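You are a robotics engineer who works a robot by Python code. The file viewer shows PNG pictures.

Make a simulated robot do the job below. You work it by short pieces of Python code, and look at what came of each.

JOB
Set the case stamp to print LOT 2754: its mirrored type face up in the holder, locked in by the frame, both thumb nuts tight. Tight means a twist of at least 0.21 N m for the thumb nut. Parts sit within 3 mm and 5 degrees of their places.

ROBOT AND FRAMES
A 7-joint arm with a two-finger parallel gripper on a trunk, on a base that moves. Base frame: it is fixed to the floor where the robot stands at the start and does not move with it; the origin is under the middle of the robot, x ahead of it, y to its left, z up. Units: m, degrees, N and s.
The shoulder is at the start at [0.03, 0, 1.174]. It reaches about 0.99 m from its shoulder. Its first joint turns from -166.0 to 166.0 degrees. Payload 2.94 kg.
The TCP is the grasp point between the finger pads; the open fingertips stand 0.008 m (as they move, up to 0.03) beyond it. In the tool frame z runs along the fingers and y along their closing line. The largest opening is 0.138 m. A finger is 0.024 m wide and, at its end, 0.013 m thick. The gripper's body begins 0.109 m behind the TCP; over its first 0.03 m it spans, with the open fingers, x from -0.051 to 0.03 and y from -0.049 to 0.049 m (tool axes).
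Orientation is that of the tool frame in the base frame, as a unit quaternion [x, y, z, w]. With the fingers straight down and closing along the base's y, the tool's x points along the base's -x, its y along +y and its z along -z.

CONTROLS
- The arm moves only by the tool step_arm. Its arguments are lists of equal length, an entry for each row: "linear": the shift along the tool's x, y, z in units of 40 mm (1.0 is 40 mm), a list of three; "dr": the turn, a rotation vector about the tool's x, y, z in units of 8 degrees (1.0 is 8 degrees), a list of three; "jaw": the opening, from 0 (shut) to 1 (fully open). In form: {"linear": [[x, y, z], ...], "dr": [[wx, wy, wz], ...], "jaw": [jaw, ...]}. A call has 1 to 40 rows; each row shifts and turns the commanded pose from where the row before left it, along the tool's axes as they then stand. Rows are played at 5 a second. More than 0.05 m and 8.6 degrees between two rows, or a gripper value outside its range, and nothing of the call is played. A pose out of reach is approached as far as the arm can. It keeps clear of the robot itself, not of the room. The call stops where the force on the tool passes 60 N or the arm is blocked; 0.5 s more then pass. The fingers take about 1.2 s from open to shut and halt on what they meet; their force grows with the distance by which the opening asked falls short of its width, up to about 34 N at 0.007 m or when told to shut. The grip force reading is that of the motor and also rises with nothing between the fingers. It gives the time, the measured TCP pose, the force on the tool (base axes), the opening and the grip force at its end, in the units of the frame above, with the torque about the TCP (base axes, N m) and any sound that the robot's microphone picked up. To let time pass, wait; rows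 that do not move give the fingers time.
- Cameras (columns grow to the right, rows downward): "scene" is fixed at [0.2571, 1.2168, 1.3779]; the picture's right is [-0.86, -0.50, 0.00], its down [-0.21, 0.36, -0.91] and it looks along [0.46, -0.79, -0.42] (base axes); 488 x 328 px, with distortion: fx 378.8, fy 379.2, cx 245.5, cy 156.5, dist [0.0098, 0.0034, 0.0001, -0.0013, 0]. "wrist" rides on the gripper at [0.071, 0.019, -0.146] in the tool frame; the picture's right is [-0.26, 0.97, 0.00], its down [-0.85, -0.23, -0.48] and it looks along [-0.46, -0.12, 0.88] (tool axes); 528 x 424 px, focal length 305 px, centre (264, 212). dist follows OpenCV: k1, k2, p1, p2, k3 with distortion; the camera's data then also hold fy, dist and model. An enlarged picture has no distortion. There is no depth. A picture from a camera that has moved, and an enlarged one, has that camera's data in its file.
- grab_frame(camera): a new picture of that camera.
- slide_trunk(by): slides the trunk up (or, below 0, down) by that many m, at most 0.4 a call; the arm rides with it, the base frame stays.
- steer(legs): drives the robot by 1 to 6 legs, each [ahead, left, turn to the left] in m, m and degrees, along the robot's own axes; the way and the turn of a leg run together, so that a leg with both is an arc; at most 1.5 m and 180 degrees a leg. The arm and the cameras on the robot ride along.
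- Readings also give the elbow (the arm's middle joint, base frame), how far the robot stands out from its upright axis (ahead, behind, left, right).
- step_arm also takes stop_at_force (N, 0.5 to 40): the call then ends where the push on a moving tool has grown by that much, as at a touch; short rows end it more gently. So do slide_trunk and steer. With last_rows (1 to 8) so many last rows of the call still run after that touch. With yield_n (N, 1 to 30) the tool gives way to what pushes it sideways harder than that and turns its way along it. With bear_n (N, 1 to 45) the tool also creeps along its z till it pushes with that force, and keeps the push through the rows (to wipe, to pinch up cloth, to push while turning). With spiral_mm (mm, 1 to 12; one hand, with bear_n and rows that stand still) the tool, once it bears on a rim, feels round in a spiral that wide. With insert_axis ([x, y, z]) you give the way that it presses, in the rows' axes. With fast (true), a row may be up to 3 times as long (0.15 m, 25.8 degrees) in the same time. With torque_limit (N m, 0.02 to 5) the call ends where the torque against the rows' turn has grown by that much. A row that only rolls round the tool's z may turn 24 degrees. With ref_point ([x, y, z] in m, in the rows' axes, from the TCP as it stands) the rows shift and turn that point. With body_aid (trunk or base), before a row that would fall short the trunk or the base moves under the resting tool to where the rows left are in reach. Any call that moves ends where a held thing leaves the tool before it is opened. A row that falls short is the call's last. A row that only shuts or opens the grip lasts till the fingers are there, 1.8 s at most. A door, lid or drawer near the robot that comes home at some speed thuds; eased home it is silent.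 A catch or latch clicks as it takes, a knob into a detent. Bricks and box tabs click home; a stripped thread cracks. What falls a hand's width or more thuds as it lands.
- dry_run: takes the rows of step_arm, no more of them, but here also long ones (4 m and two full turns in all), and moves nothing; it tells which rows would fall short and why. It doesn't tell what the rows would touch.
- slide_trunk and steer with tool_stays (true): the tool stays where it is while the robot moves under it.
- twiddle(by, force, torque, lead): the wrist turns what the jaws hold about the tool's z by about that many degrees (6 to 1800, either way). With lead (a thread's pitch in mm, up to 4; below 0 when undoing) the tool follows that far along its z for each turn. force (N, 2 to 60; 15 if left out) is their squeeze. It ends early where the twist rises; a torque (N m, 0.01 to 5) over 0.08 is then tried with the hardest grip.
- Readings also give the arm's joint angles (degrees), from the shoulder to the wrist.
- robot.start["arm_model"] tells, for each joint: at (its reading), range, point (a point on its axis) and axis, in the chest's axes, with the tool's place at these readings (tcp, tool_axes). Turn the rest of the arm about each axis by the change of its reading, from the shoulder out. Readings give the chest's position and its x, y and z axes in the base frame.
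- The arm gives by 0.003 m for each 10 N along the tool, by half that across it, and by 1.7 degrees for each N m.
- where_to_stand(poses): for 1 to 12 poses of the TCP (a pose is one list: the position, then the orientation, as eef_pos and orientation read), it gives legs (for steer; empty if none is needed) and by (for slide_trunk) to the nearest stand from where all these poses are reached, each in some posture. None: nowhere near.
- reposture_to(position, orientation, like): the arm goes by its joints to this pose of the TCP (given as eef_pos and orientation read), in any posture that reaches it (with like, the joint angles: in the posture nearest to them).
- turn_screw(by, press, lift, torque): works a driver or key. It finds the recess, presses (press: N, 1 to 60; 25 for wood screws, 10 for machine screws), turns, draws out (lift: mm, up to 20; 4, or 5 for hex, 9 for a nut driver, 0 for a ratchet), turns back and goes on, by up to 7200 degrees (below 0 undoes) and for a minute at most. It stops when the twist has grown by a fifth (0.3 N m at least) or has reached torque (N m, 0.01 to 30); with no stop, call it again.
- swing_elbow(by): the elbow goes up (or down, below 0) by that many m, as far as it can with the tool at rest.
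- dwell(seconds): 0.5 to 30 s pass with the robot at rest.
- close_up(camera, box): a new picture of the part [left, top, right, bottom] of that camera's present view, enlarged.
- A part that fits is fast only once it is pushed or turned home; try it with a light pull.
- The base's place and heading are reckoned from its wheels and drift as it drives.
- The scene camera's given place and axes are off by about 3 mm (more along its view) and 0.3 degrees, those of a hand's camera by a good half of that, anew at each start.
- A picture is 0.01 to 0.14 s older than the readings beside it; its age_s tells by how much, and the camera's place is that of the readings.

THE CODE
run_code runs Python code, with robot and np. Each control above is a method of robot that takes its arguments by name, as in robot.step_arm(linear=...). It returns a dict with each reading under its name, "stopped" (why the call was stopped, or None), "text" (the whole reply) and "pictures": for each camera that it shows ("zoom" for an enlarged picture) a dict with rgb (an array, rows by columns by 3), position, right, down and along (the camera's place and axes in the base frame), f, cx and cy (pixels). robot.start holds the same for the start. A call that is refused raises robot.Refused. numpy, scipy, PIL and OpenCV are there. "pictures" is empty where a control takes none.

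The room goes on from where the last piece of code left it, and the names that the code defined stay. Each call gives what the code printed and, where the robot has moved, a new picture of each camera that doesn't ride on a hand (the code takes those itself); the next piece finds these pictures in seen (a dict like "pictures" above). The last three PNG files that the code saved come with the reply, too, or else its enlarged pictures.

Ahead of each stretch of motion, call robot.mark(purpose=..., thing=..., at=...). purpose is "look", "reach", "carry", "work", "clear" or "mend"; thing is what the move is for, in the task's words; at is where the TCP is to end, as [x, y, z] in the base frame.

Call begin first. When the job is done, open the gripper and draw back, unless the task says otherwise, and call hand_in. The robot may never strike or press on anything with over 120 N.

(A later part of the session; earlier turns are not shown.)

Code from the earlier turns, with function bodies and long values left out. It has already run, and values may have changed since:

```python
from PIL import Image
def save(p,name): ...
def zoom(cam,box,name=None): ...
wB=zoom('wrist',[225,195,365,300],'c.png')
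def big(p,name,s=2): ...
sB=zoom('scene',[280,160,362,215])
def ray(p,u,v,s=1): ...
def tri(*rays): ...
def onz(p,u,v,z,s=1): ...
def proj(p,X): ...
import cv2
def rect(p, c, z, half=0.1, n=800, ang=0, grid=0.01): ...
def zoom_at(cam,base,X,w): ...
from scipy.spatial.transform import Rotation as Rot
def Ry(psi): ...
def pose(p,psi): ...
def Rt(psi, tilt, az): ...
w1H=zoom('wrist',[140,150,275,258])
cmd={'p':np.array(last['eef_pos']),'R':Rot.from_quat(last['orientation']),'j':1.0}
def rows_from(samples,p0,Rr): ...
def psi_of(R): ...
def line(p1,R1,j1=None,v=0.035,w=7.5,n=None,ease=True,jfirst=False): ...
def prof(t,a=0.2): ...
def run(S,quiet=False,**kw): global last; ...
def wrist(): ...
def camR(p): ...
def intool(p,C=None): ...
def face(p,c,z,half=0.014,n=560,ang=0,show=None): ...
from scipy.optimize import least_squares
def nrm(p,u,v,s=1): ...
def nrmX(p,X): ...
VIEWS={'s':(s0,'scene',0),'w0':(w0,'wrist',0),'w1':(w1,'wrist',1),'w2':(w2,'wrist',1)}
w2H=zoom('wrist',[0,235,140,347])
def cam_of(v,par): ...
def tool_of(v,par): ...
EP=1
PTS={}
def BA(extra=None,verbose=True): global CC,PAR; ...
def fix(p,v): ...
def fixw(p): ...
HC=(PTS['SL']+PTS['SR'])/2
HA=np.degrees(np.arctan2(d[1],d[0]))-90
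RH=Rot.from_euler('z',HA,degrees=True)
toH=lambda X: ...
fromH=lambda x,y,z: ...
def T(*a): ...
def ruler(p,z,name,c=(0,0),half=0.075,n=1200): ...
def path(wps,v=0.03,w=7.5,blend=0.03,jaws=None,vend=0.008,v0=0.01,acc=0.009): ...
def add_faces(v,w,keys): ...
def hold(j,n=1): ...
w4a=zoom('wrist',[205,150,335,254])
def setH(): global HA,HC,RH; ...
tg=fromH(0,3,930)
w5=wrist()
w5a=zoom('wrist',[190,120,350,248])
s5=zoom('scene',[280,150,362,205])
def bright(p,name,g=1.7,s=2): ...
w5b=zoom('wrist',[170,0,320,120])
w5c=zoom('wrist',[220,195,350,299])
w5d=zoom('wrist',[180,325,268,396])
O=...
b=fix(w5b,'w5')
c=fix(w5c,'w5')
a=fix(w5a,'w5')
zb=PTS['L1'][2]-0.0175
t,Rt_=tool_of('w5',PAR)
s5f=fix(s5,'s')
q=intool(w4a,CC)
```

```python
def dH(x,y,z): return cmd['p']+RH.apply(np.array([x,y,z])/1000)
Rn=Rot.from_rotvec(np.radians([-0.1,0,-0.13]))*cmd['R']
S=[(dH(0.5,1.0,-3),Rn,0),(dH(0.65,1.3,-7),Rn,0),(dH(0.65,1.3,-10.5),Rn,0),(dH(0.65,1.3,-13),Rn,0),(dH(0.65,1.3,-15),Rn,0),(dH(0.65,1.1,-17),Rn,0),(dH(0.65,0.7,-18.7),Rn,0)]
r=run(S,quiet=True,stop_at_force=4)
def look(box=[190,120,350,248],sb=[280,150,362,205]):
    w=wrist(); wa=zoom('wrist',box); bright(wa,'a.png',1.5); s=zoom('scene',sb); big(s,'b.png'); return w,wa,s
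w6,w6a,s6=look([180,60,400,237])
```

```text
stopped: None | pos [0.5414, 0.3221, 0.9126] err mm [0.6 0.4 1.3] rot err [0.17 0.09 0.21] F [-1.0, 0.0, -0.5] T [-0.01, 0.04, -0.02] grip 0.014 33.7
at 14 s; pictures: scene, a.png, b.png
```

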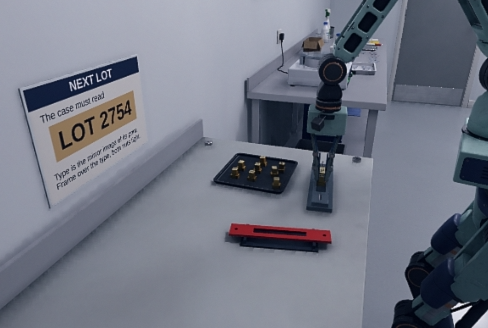

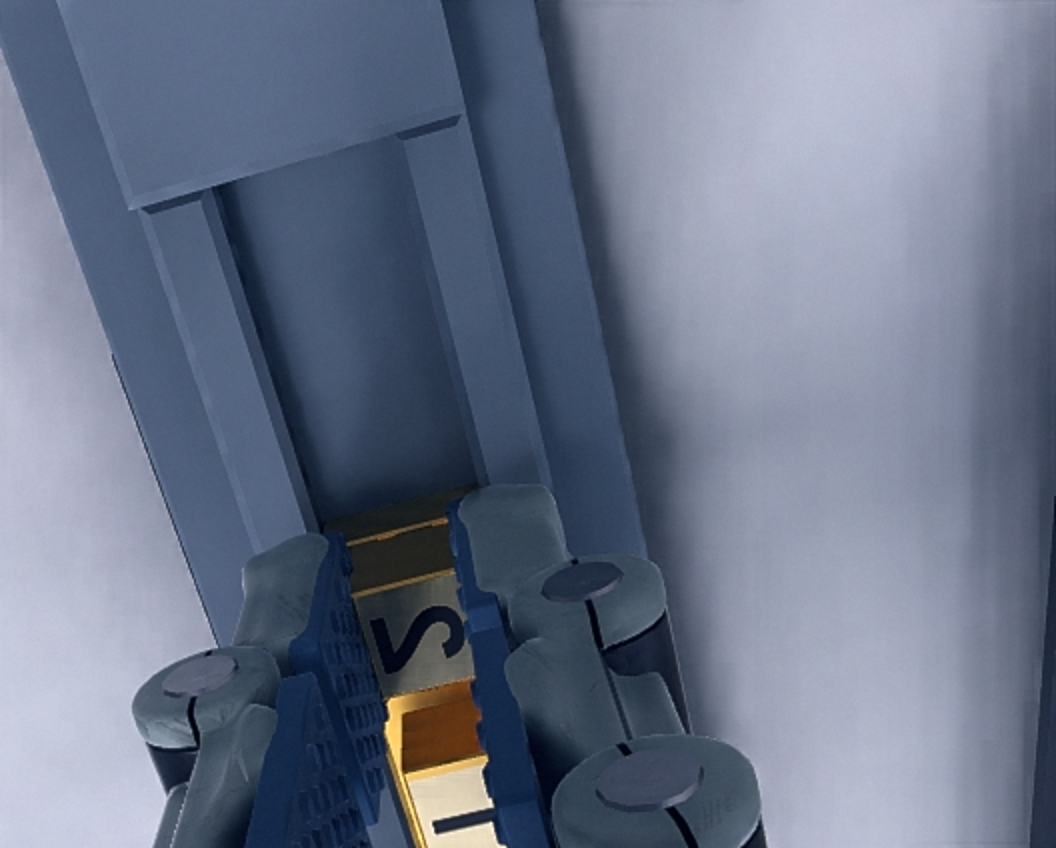

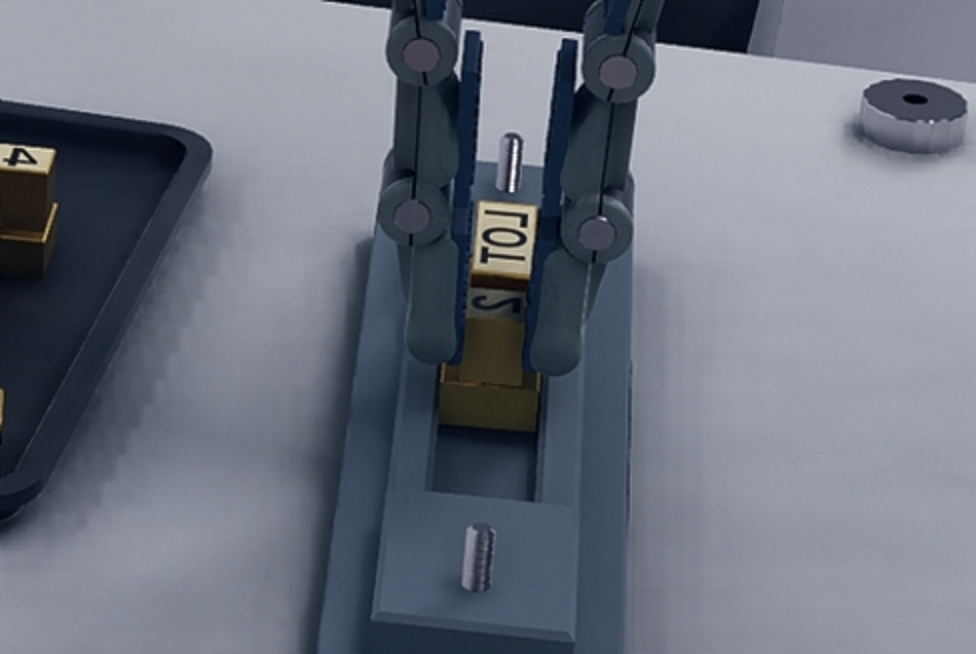

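```python
PTS['E1']=fromH(-21.2,58,872.4); PTS['E2']=fromH(21,57.9,872.4)
O+=[('E1','w5',nrm(w5b,297,676,2),0.0007),('E2','w5',nrm(w5b,755,543,2),0.0007)]
add_faces('w6',w6,'574')
O+=[('E1','w6',nrm(w6a,131,210,2),0.001),('E2','w6',nrm(w6a,465,113,2),0.001),('L4','w6',nrm(w6a,404,773,2),0.001)]
BA(verbose=False); setH()
t,Rt_=tool_of('w6',PAR); print('tool',toH(t),np.degrees((Rt_*Ry(HA-90).inv()).as_rotvec()),'piece bottom',toH(t+Rt_.apply([-0.001,-0.00015,0.0471])))
print(toH(PTS['E1']),toH(PTS['E2']),toH(PTS['L4']))
a0,a1,a2,aS=fix(wB,'w0'),fix(w1H,'w1'),fix(w2H,'w2'),fix(sB,'s')
print('LOT shoulder +y -x',T((a0,459,474),(a1,402,475),(a2,38,345),(aS,543,246)))
print('LOT shoulder +y +x',T((a0,504,534),(a1,466,546),(a2,90,240),(aS,446,238)))
print('LOT bottom',T((a1,473,521),(aS,444,277)))
```

```text
5 [0.7 1.  0. ] 24.2 [14. 13. 14. 13.] True
7 [0.7 1.  0. ] 29.8 [14.1 13.2 14.  13.2] True
4 [0.8 1.  0. ] 16.4 [13.1 14.  13.  14. ] True
cost 30.180520243342354 263 131
m [-1.2 -1.1 -0.9  0.8 -2.8  0.4] +- [0.4 1.  1.7 1.3 1.5 1.7]
f [12.3 28.3] +- [0.3 2. ]
vs [-0.3  0.5 -1.3  4.1 -0.8 -1.2] +- [2.2 2.1 2.5 2.  1.3 2.2]
vw0 [ 0.   0.   0.1  0.6 -0.   0.1] +- [0.5 0.5 0.5 1.5 1.2 1.6]
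vw1 [ 0.  -0.1  0.1 -0.3 -0.6  1.5] +- [0.5 0.5 0.5 1.3 1.2 1.1]
vw2 [-0.6 -0.1 -0.4  0.1 -1.2 -1. ] +- [0.5 0.4 0.4 1.4 1.4 1.1]
vw3 [ 0.6  0.2  0.5  0.5  0.1 -0.8] +- [0.4 0.4 0.4 1.6 1.5 1.2]
vw5 [ 0.5  0.4 -0.7 -0.2  0.5  0.3] +- [0.4 0.4 0.4 1.3 1.4 1.1]
vw6 [-0.5 -0.4  0.3 -0.6  1.2 -0.5] +- [0.4 0.4 0.4 1.5 1.5 1.2]
o0 [ 3.1  1.8 -0.6] +- [1.3 1.5 1.9]
H [0.5413 0.3179 0.    ] 17.63534985913293 0.8916801110552027 [0.8215 0.2719 0.8818]
tool [  0.8   4.1 912.5] [0.0636 0.0176 0.0689] piece bottom [  0.6   3.2 865.4]
[-22.6  57.3 864.9] [ 21.   57.8 871.1] [ -6.8 -16.1 891.9]
LOT shoulder +y -x (array([-10.7,  -7.1, 874.4]), [0.36, 0.46, 0.43, 0.62])
LOT shoulder +y +x (array([ 11.1,  -6.9, 874.1]), [0.24, 0.2, 0.44, 0.48])
LOT bottom (array([ 10.8,  -7.1, 863.2]), [0.1, 0.1])
at 14 s; pictures: 095_zoom.png, 096_zoom.png, 097_zoom.png
```

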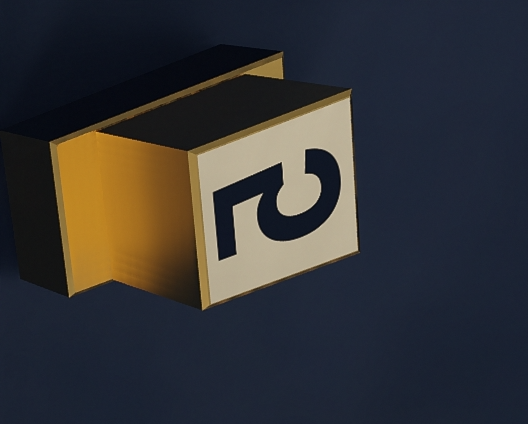

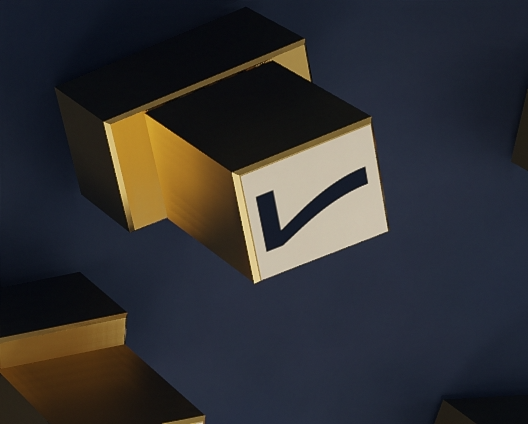

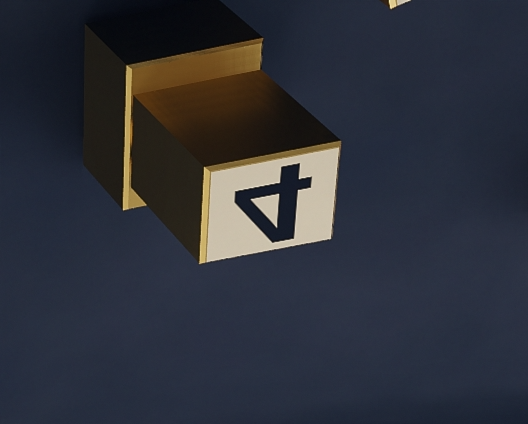

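```python
R_=cmd['R']
S=[(dH(-0.3,-0.7,-1.3),R_,0),(dH(-0.4,-1.5,-1.9),R_,0),(dH(-0.4,-2.1,-1.9),R_,0),(dH(-0.4,-2.6,-1.9),R_,0),(dH(-0.4,-3.0,-1.9),R_,0)]
r=run(S,stop_at_force=2.5)
w7,w7a,s7=look([180,60,400,237])
```

```text
stopped: None | pos [0.542, 0.3196, 0.9102] err mm [0.7 0.9 0.8] rot err [0.17 0.09 0.27] F [-0.5, 1.0, -0.4] T [0.01, 0.05, 0.04] grip 0.014 34.0
t: 15.2
eef_pos: [0.542, 0.3196, 0.9102]
orientation: [0.59, 0.808, 0.0, -0.001]
ft_force: [-0.5, 1.0, -0.4]
ft_torque: [0.01, 0.05, 0.04]
grip_width: 0.014
gripper_force: 34.0
joint angles: [-28.1, 30.6, -2.6, 119.0, 2.8, 30.5, 95.6]
elbow: [0.352, 0.236, 1.4678]
joints allow a turn about the tool's z of: [130.0, -330.0]
trunk travel left (down, up): [-0.394, 0.059]
robot x, y, heading: [0.1371, 0.1374, -0.1]
stands out: [0.462, 0.283, 0.292, 0.283]
chest position: [0.1345, 0.1363, 1.1744]
chest axes: [[1.0, -0.0019, 0.0001], [0.0019, 1.0, -0.0001], [-0.0001, 0.0001, 1.0]]
at 15 s; pictures: scene, a.png, b.png
```

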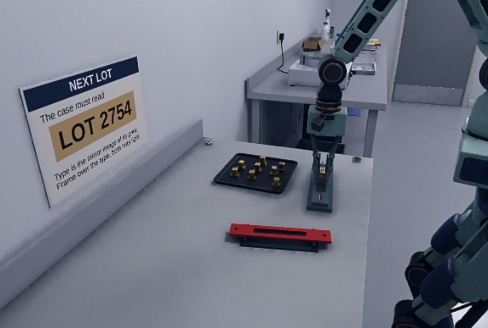

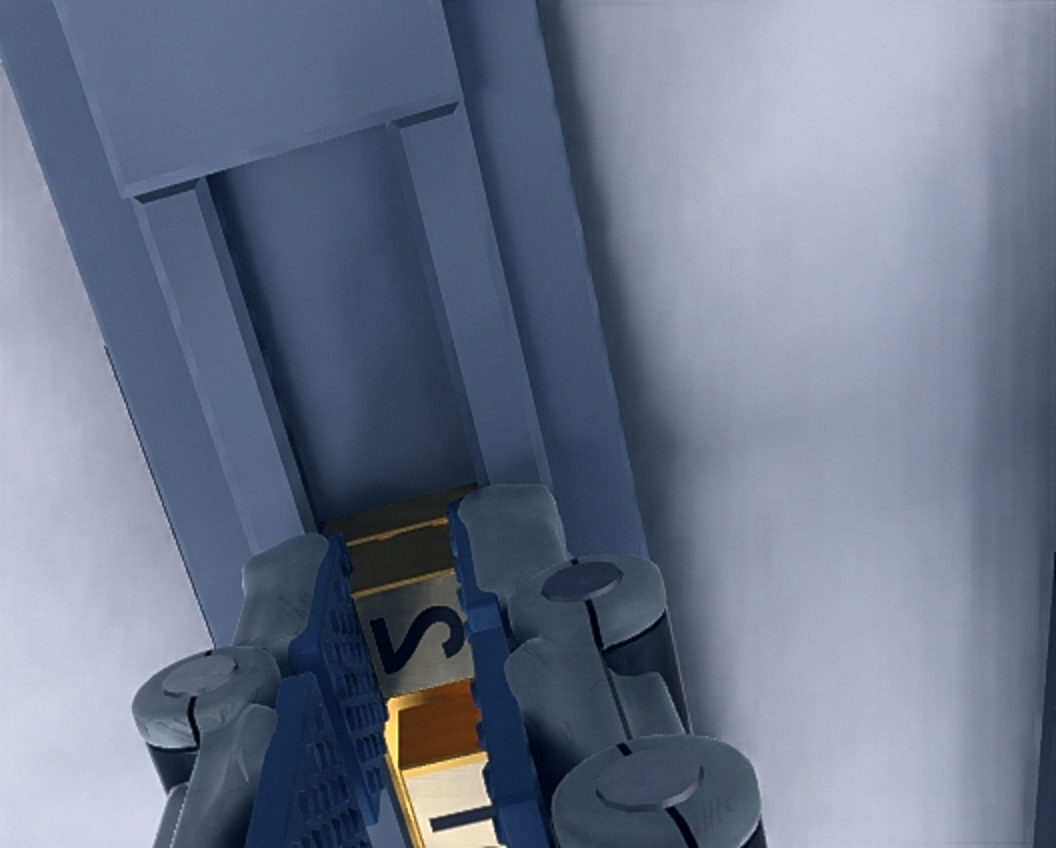

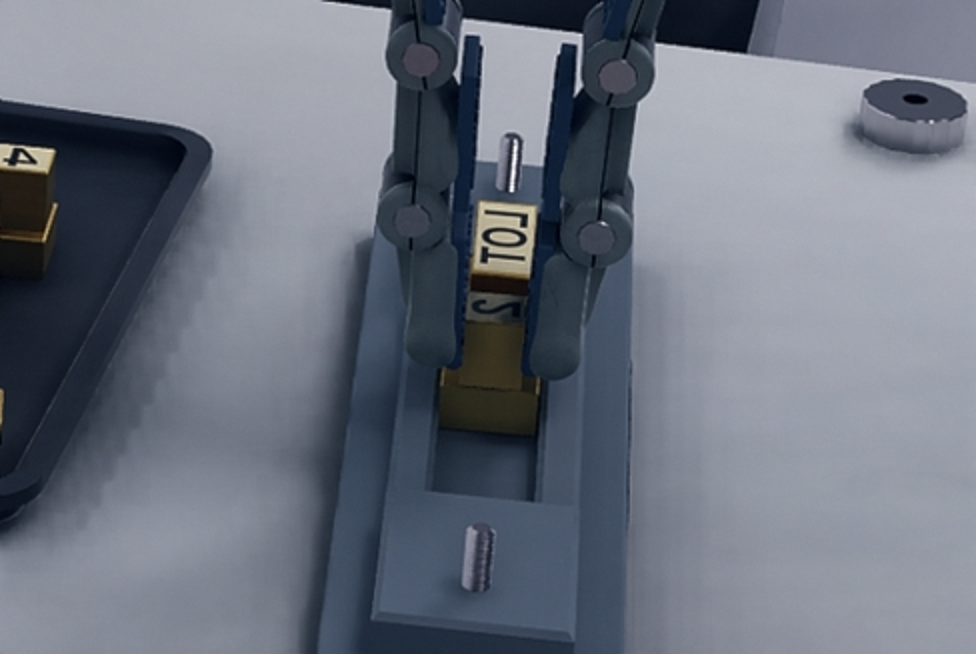

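```python
def extraH(par):
    r=[]
    for k in ('E1','E2'): r.append((par['p'+k][2]-(par['pL1'][2]-0.0195))/0.0005)
    return r
def track(pa,pb,pts,s=2):
    ga,gb=[cv2.cvtColor(p['rgb'],cv2.COLOR_RGB2GRAY) for p in (pa,pb)]
    p0=((np.float32(pts)+0.5)/s-0.5).reshape(-1,1,2); p1,st,_=cv2.calcOpticalFlowPyrLK(ga,gb,p0,None,winSize=(21,21),maxLevel=2)
    return (p1[:,0]+0.5)*s-0.5
q=track(w6a,w7a,[(131,210),(465,113),(404,773)]); print(q)
add_faces('w7',w7,'574')
O+=[(k,'w7',nrm(w7a,*u,2),0.001) for k,u in zip(('E1','E2','L4'),q)]
BA(extraH,verbose=False); setH()
for v in ('w5','w6','w7'):
    t,Rt_=tool_of(v,PAR); print('tool',toH(t),np.degrees((Rt_*Ry(HA-90).inv()).as_rotvec()),'piece bottom',toH(t+Rt_.apply([-0.001,-0.00015,0.0471])))
print(toH(PTS['E1']),toH(PTS['E2']),toH(PTS['L4']))
save(w7,'a.png')
```

```text
[[123.9479 198.9669]
 [462.4797 100.2828]
 [401.1716 769.8806]]
5 [-0.  -0.9  0. ] 24.2 [14. 13. 14. 13.] True
7 [-0.  -0.9  0. ] 29.9 [14.1 13.2 14.1 13.2] True
4 [ 0.1 -1.   0. ] 16.4 [13.1 14.1 13.1 14. ] True
cost 32.020097935277114 283 137
m [-1.2 -1.1 -0.9  0.9 -2.7 -0.1] +- [0.4 1.  1.7 1.3 1.5 1.7]
f [12.3 28.3] +- [0.3 2. ]
vs [-0.6  0.5 -1.4  4.  -0.7 -0.9] +- [2.2 2.1 2.5 1.9 1.3 2.2]
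vw0 [ 0.   0.   0.1  0.5 -0.1  0. ] +- [0.5 0.5 0.5 1.5 1.2 1.6]
vw1 [ 0.  -0.2  0.1 -0.7 -0.5  1.4] +- [0.4 0.5 0.5 1.3 1.2 1.1]
vw2 [-0.7 -0.2 -0.4  0.  -1.2 -0.9] +- [0.4 0.4 0.4 1.4 1.4 1. ]
vw3 [ 0.6  0.2  0.5  0.4  0.  -0.7] +- [0.4 0.4 0.4 1.5 1.5 1.2]
vw5 [ 0.5  0.2 -0.7 -0.5  0.4  0.3] +- [0.4 0.3 0.3 1.3 1.3 0.9]
vw6 [-0.5 -0.7  0.3 -0.8  1.5 -0.1] +- [0.4 0.4 0.3 1.5 1.5 1. ]
vw7 [ 0.   0.6 -0.   0.9 -0.3 -0.3] +- [0.3 0.4 0.3 1.5 1.4 1. ]
o0 [ 3.1  1.5 -0.5] +- [1.2 1.5 1.9]
H [0.5413 0.3177 0.    ] 17.664955588627762 0.8916926539424691 [0.8215 0.2719 0.8818]
tool [ -0.5   2.3 929.8] [ 0.1059 -0.0311  0.1402] piece bottom [ -0.6   1.4 882.7]
tool [  0.7   4.1 912.6] [0.0553 0.0319 0.0618] piece bottom [  0.6   3.1 865.5]
tool [  0.6   2.4 910.7] [0.1711 0.0365 0.1022] piece bottom [  0.5   1.5 863.6]
[-21.1  58.  872.2] [ 20.9  57.9 872.2] [ -6.7 -16.1 892. ]
at 15 s; pictures: a.png
```

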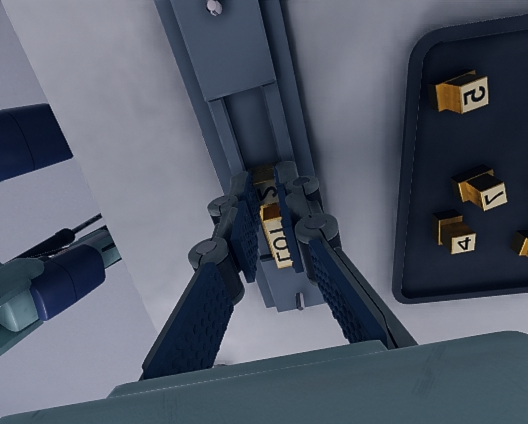

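```python
S=[(dH(-0.1,-0.5,-0.3),R_,0),(dH(-0.2,-1.0,-0.5),R_,0)]
r=run(S,stop_at_force=4,quiet=True)
w8,w8a,s8=look([180,60,400,237])
def locate(w,pts,faces='',v='tmp'):
    """camera pose from known points; pts = [(X, normalised xy, sigma)]"""
    pts=list(pts)
    for k in faces:
        zf=fixw(zoom_at('wrist',fixw(w),PTS[k],88))
        try:
            f=face(zf,PTS[k],PTS[k][2])
            if np.all(np.abs(f[2]-13.6)<1.1): pts.append((PTS[k],nrmX(zf,f[0]),0.0005))
            else: print('skip',k,f[2])
        except Exception as e: print('skip',k)
    VIEWS[v]=(w,'wrist',EP)
    def res(e):
        t,Rc=cam_of(v,{**PAR,'v'+v:e}); r=[]
        for X,xy,s in pts:
            q=Rc.inv().apply(X-t); r+=list((q[:2]/q[2]-xy)/s)
        return np.r_[r,e[:3]/0.0006,e[3:]/np.radians(0.08)]
    s=least_squares(res,np.zeros(6),x_scale=0.001); par={**PAR,'v'+v:s.x}
    print('locate res',s.fun.round(1))
    t,Rc=cam_of(v,par); M=Rc.as_matrix(); out=tool_of(v,par); del VIEWS[v]
    return out[0],out[1],dict(position=t,right=M[:,0],down=M[:,1],along=M[:,2])
q8=track(w7a,w8a,q); print(q8)
t,Rt_,C8=locate(w8,[(PTS[k],nrm(w8a,*u,2),0.001) for k,u in zip(('E1','E2','L4'),q8)],'574')
print('tool',toH(t),np.degrees((Rt_*Ry(HA-90).inv()).as_rotvec()),'piece bottom',toH(t+Rt_.apply([-0.001,-0.00015,0.0471])))
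```

```text
stopped: None | pos [0.5419, 0.3195, 0.9102] err mm [0.5 1.8 1.3] rot err [ 0.35 -0.04  0.27] F [-0.4, 3.0, 0.1] T [0.1, -0.03, 0.0] grip 0.014 33.4
[[122.4771 194.0889]
 [461.5403  95.5574]
 [399.8687 767.0115]]
locate res [-0.5 -0.   0.6 -0.3 -0.2  0.4  0.3  0.3 -0.1 -0.2 -0.1 -0.2  0.6 -0.2  0.6  0.2  0.  -0.5]
tool [  0.6   1.8 910.4] [ 0.2252 -0.0875  0.1462] piece bottom [  0.5   1.  863.3]
at 16 s; pictures: scene, a.png, b.png
```

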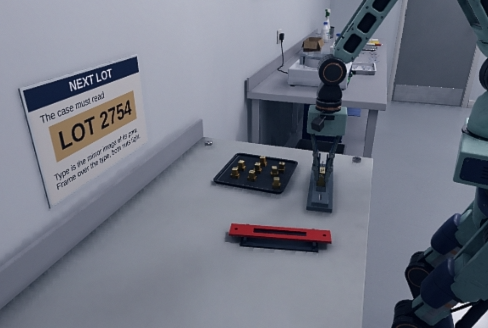

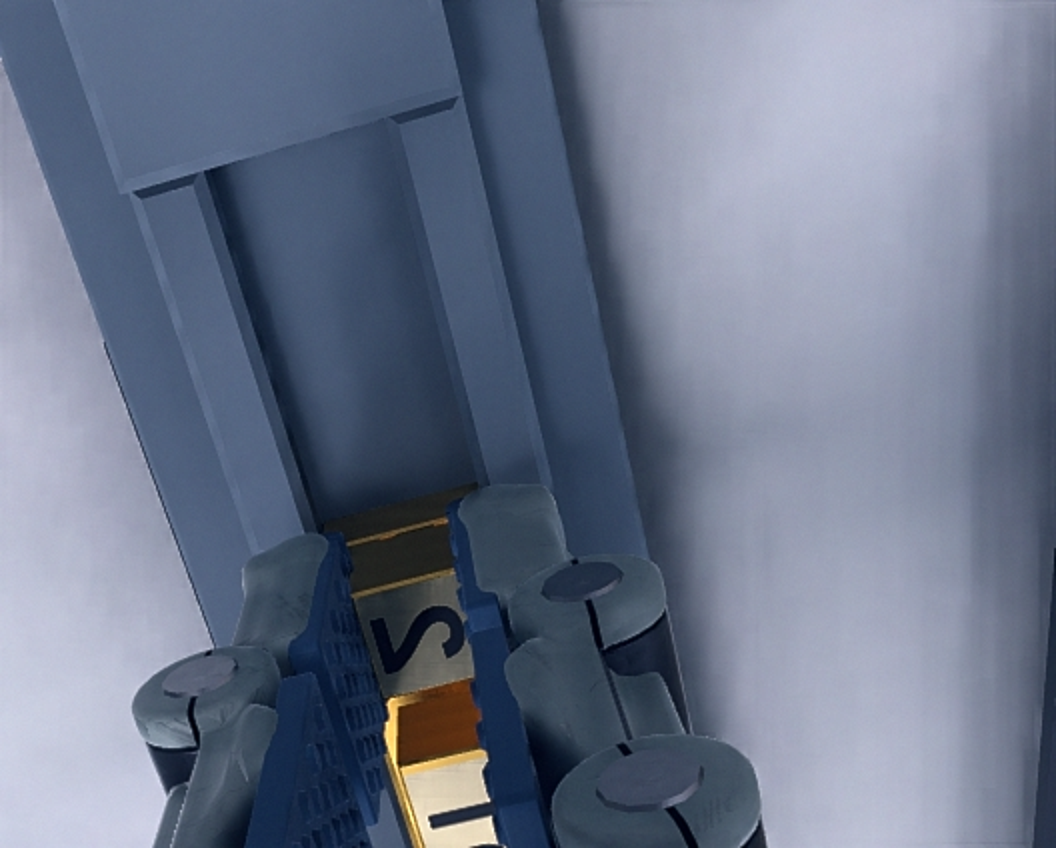

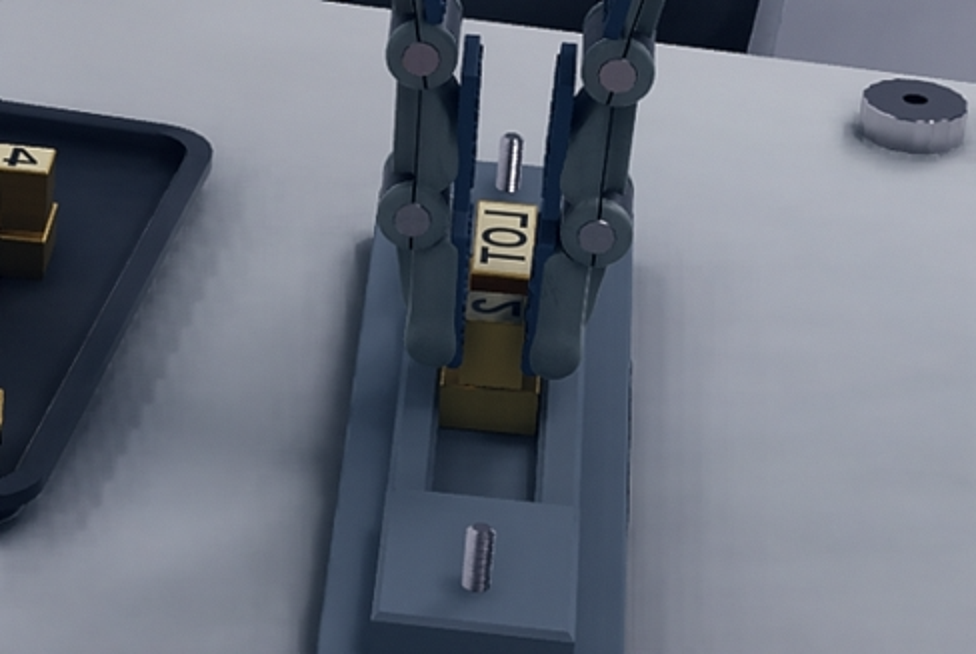

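```python
robot.mark(purpose='clear',thing='type 2',at=dH(0,0,25).tolist())
r=run(hold(0.175),quiet=True)
w9=wrist(); w9a=zoom('wrist',[190,140,350,268]); bright(w9a,'b.png',1.3)
def tcp_for(X,psi,off,z): 
    p=np.array(X,float)-Ry(psi).apply([off,0,0]); p[2]=z; return p
g=tcp_for(PTS['7'],-60.2,0.005,0.8995); print(g)
robot.mark(purpose='reach',thing='type 7',at=g.tolist())
up=cmd['p'].copy(); up[2]=0.948
r=run(path([(up,cmd['R']),([g[0],g[1],0.945],Ry(-60.2)),([g[0],g[1],0.918],Ry(-60.2))],blend=0.015,vend=0.005),quiet=True)
w10=wrist(); big(w10,'a.png'); w10a=zoom('wrist',[205,130,335,234]); big(w10a,'c.png')
t,Rt_,C=locate(w10,[],'703518')
print('piece in tool',(Rt_.inv().apply(PTS['7']-t)*1000).round(1),psi_of(Rt_),'need',((g-t)*1000).round(1))
```

```text
stopped: None | pos [0.5433, 0.3176, 0.9101] err mm [ 1.9 -0.1  1.2] rot err [ 0.01  0.07 -0.05] F [-0.9, 0.3, -0.4] T [0.02, 0.02, -0.05] grip 0.024 0.0
[0.6879 0.3137 0.8995]
stopped: None | pos [0.689, 0.3137, 0.9198] err mm [1.1 0.  1.8] rot err [-0.11 -0.2   0.1 ] F [-0.1, 0.0, 0.6] T [0.0, 0.02, -0.01] grip 0.024 0.0
skip 7 [14.0055 11.8521 13.8407 13.2329]
locate res [ 0.8  0.1 -0.2  0.7 -0.5 -0.8  0.5 -0.3 -0.4  0.5  0.3  0.2  1.8 -0.2 -0.4 -0.2]
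piece in tool [ 5.7  0.1 36.9] -60.09788715007639 need [ -0.2   0.6 -19.2]
at 19 s; pictures: scene, b.png, a.png, c.png
```

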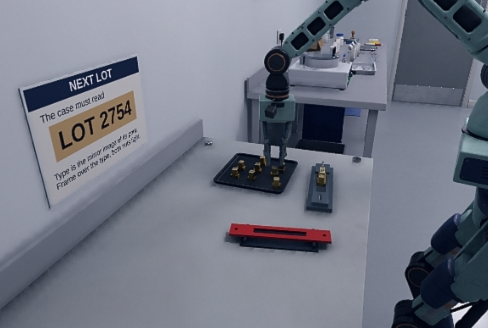

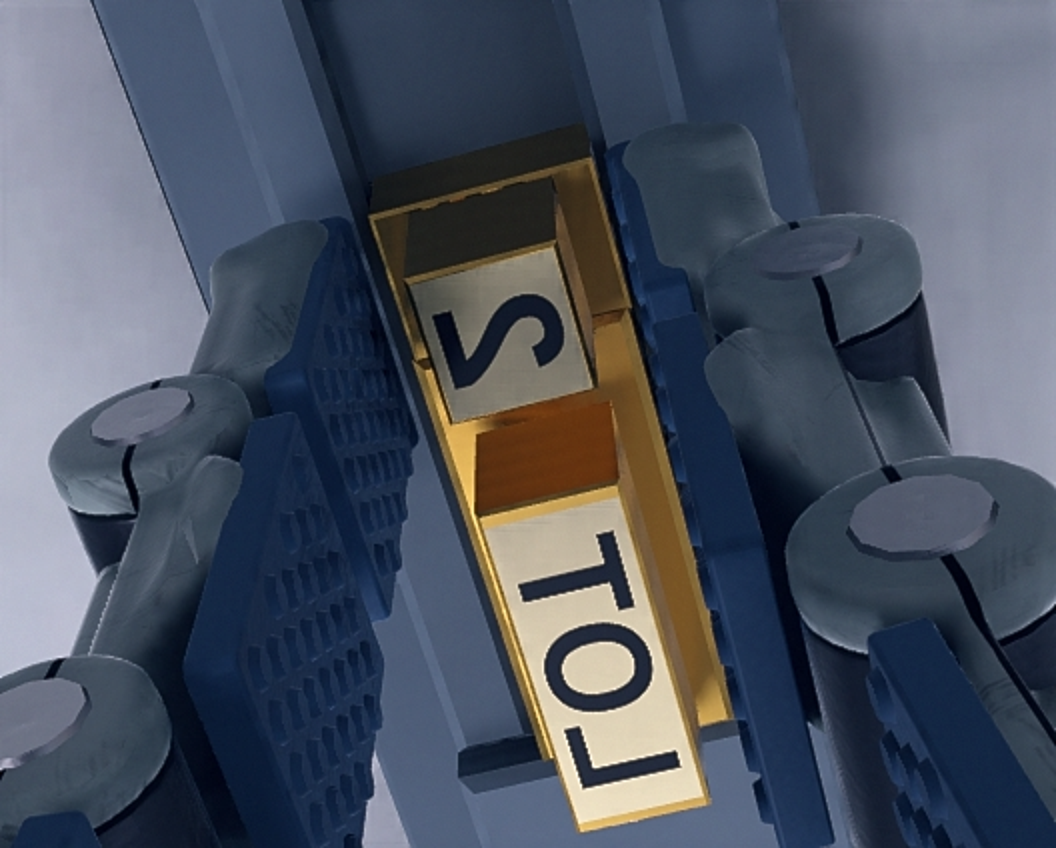

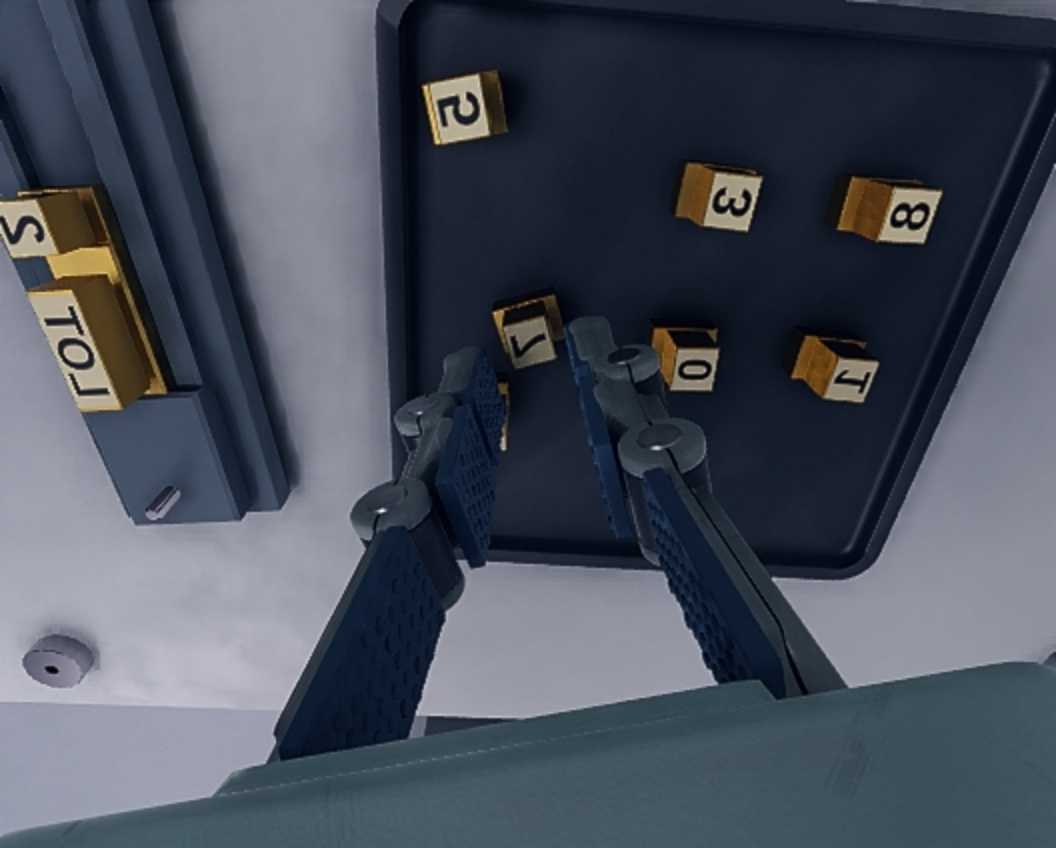

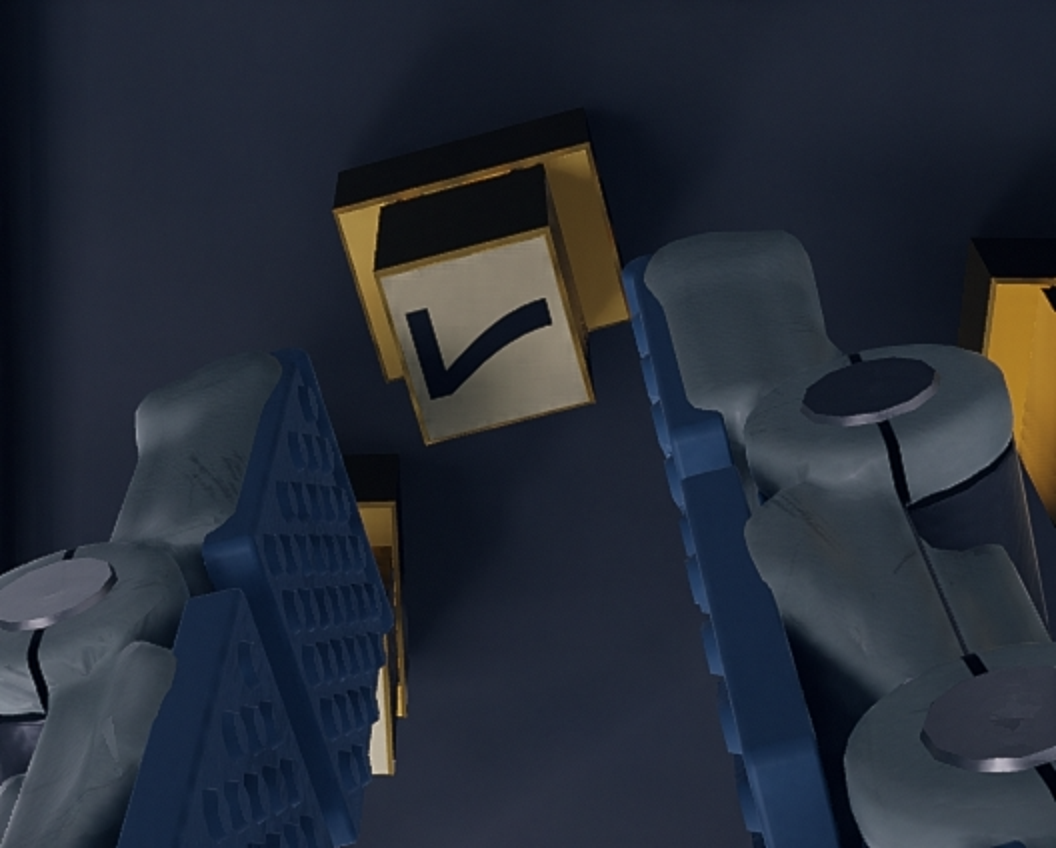

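```python
r=run(path([(cmd['p']+(g-t),cmd['R'])],v=0.008,vend=0.004,v0=0.005),quiet=True,stop_at_force=3)
w11=wrist(); t,Rt_,C=locate(w11,[],'03518'); print('piece in tool',(Rt_.inv().apply(PTS['7']-t)*1000).round(1))
if r['stopped'] is None: r=run(hold(0.0),quiet=True)
w11=wrist(); w11a=zoom('wrist',[205,140,335,244]); bright(w11a,'a.png',1.5); s11=zoom('scene',[230,135,312,190]); big(s11,'b.png')
```

```text
stopped: None | pos [0.6872, 0.3141, 0.8992] err mm [-0.5 -0.2  0.4] rot err [-0.11 -0.2   0.1 ] F [-0.7, 0.2, -0.4] T [-0.03, 0.01, 0.0] grip 0.024 0.0
locate res [ 0.8  0.  -0.4  0.7 -0.3 -0.9  0.5 -0.4 -0.6  0.6 -0.6 -0.6  0.3 -0.5  0.3 -0.8]
piece in tool [ 4.4  0.3 17.5]
stopped: None | pos [0.688, 0.3141, 0.9009] err mm [ 0.3 -0.2  2.1] rot err [-0.02 -0.26  0.1 ] F [-0.4, 0.0, 0.3] T [0.03, -0.03, -0.01] grip 0.014 33.5
at 21 s; pictures: scene, a.png, b.png
```

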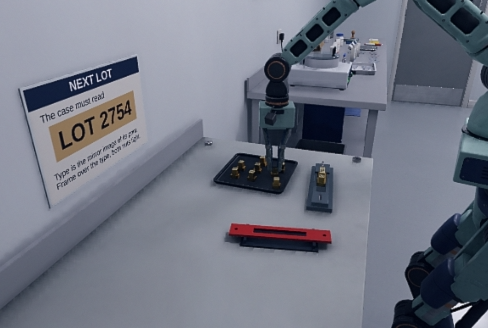

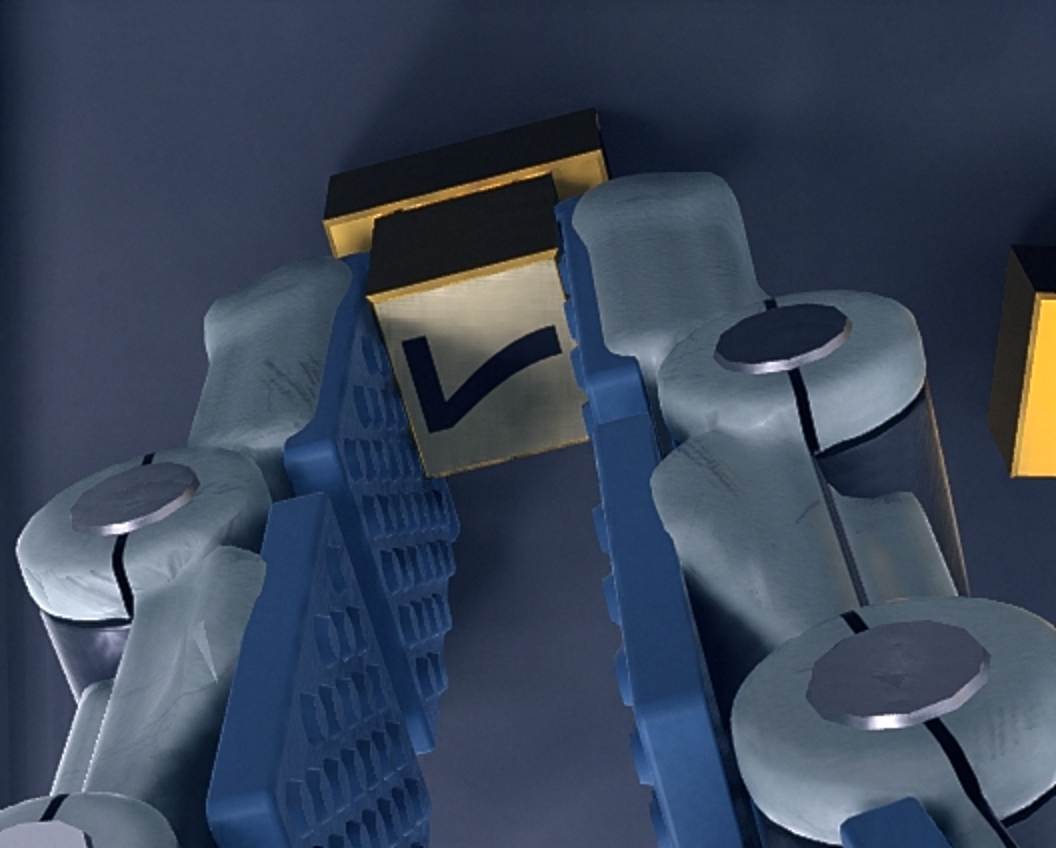

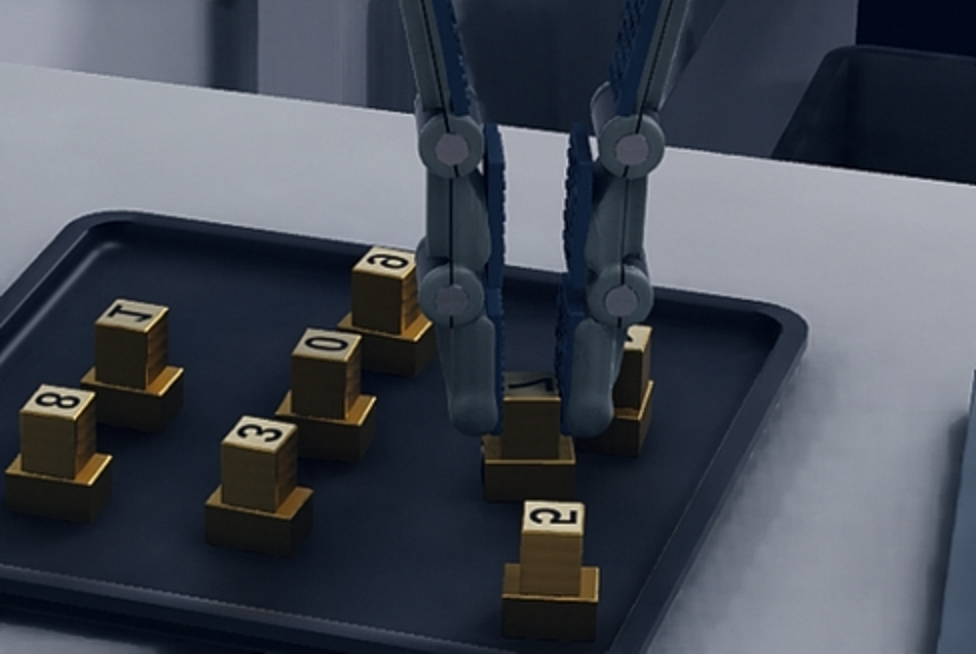

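```python
# piece model in tool axes, origin at the bottom centre (z is down, so up is negative)
PM={'b-':(8,-11,-0.4),'b+':(8,11,-0.4),'s-':(8,-11,-10.9),'s+':(8,11,-10.9),'t-':(7.5,-7,-28.2),'t+':(7.5,7,-28.2),'f-':(-7.1,-6.8,-28.6)}
def inhand(p,obs,z0):
    q=intool(p,CC)
    def res(x):
        r=[]
        for k,uv in obs.items():
            X=(x[:3]+Rot.from_euler('y',x[3],degrees=True).apply(PM[k]))/1000; r+=list(((proj(q,X)+0.5)*2-0.5-uv)/1.5)
        return np.r_[r,(x[2]-z0)/0.4,x[3]/0.3]
    s=least_squares(res,[0,0,z0,0]); print('inhand',s.x.round(2),s.fun.round(1)); return s.x[:3]/1000
t,Rt_,C=locate(w11,[],'03518'); z0=(t[2]-PTS['7'][2])*1000+28.7; print(z0)
ih=inhand(w11a,{'b-':(330,177),'b+':(596,108),'s-':(323,221),'s+':(603,149),'t-':(367,298),'t+':(558,248),'f-':(426,477)},z0)
Rp=Ry(HA+90); tg=fromH(0.2,19.5,898)-Rp.apply(ih)
robot.mark(purpose='carry',thing='type 7',at=(fromH(0.2,17,863)-Rp.apply(ih)).tolist())
up=cmd['p'].copy(); up[2]=0.958
S=path([(up,cmd['R']),([tg[0],tg[1],0.962],Ry(HA+85)),(tg,Rp)],blend=0.018,vend=0.005,w=8.3); print(len(S)); print(robot.dry_run(**rows_from(S,cmd['p'],cmd['R']))['text'])
r=run(S)
w12=wrist(); big(w12,'a.png'); w12a=zoom('wrist',[190,80,350,208]); bright(w12a,'b.png',1.3); s12=zoom('scene',[280,150,362,205]); big(s12,'c.png')
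```

```text
locate res [ 0.5 -0.6 -0.6  0.7 -0.1 -0.6  0.4 -0.4 -0.1  0.8  0.5 -0.3 -0.4 -0.  -0.2 -0.7]
47.18188575344311
inhand [ 4.35  0.01 46.96 -0.04] [ 1.5 -0.3 -0.3 -0.6  1.2  0.1 -1.4  0.  -0.2 -0.4 -0.4  0.3 -0.3  0.5 -0.6 -0.1]
24
every row is in reach
stopped: None | pos [0.5346, 0.3403, 0.9459] err mm [ 0.4 -0.2  0.9] rot err [-0.07 -0.09 -0.1 ] F [-0.5, 0.9, -0.4] T [0.0, -0.01, -0.02] grip 0.014 33.2
t: 26.1
eef_pos: [0.5346, 0.3403, 0.9459]
orientation: [0.807, -0.591, 0.001, 0.0]
ft_force: [-0.5, 0.9, -0.4]
ft_torque: [0.0, -0.01, -0.02]
grip_width: 0.014
gripper_force: 33.2
joint angles: [4.3, 32.4, 40.4, 117.8, -32.1, 41.1, -51.0]
elbow: [0.3814, 0.1406, 1.4628]
joints allow a turn about the tool's z of: [300.0, -150.0]
trunk travel left (down, up): [-0.394, 0.059]
robot x, y, heading: [0.1371, 0.1374, -0.1]
stands out: [0.454, 0.283, 0.292, 0.283]
chest position: [0.1343, 0.1368, 1.1737]
chest axes: [[1.0, -0.002, 0.0002], [0.002, 1.0, -0.0001], [-0.0002, 0.0001, 1.0]]
at 26 s; pictures: scene, a.png, b.png, c.png
```

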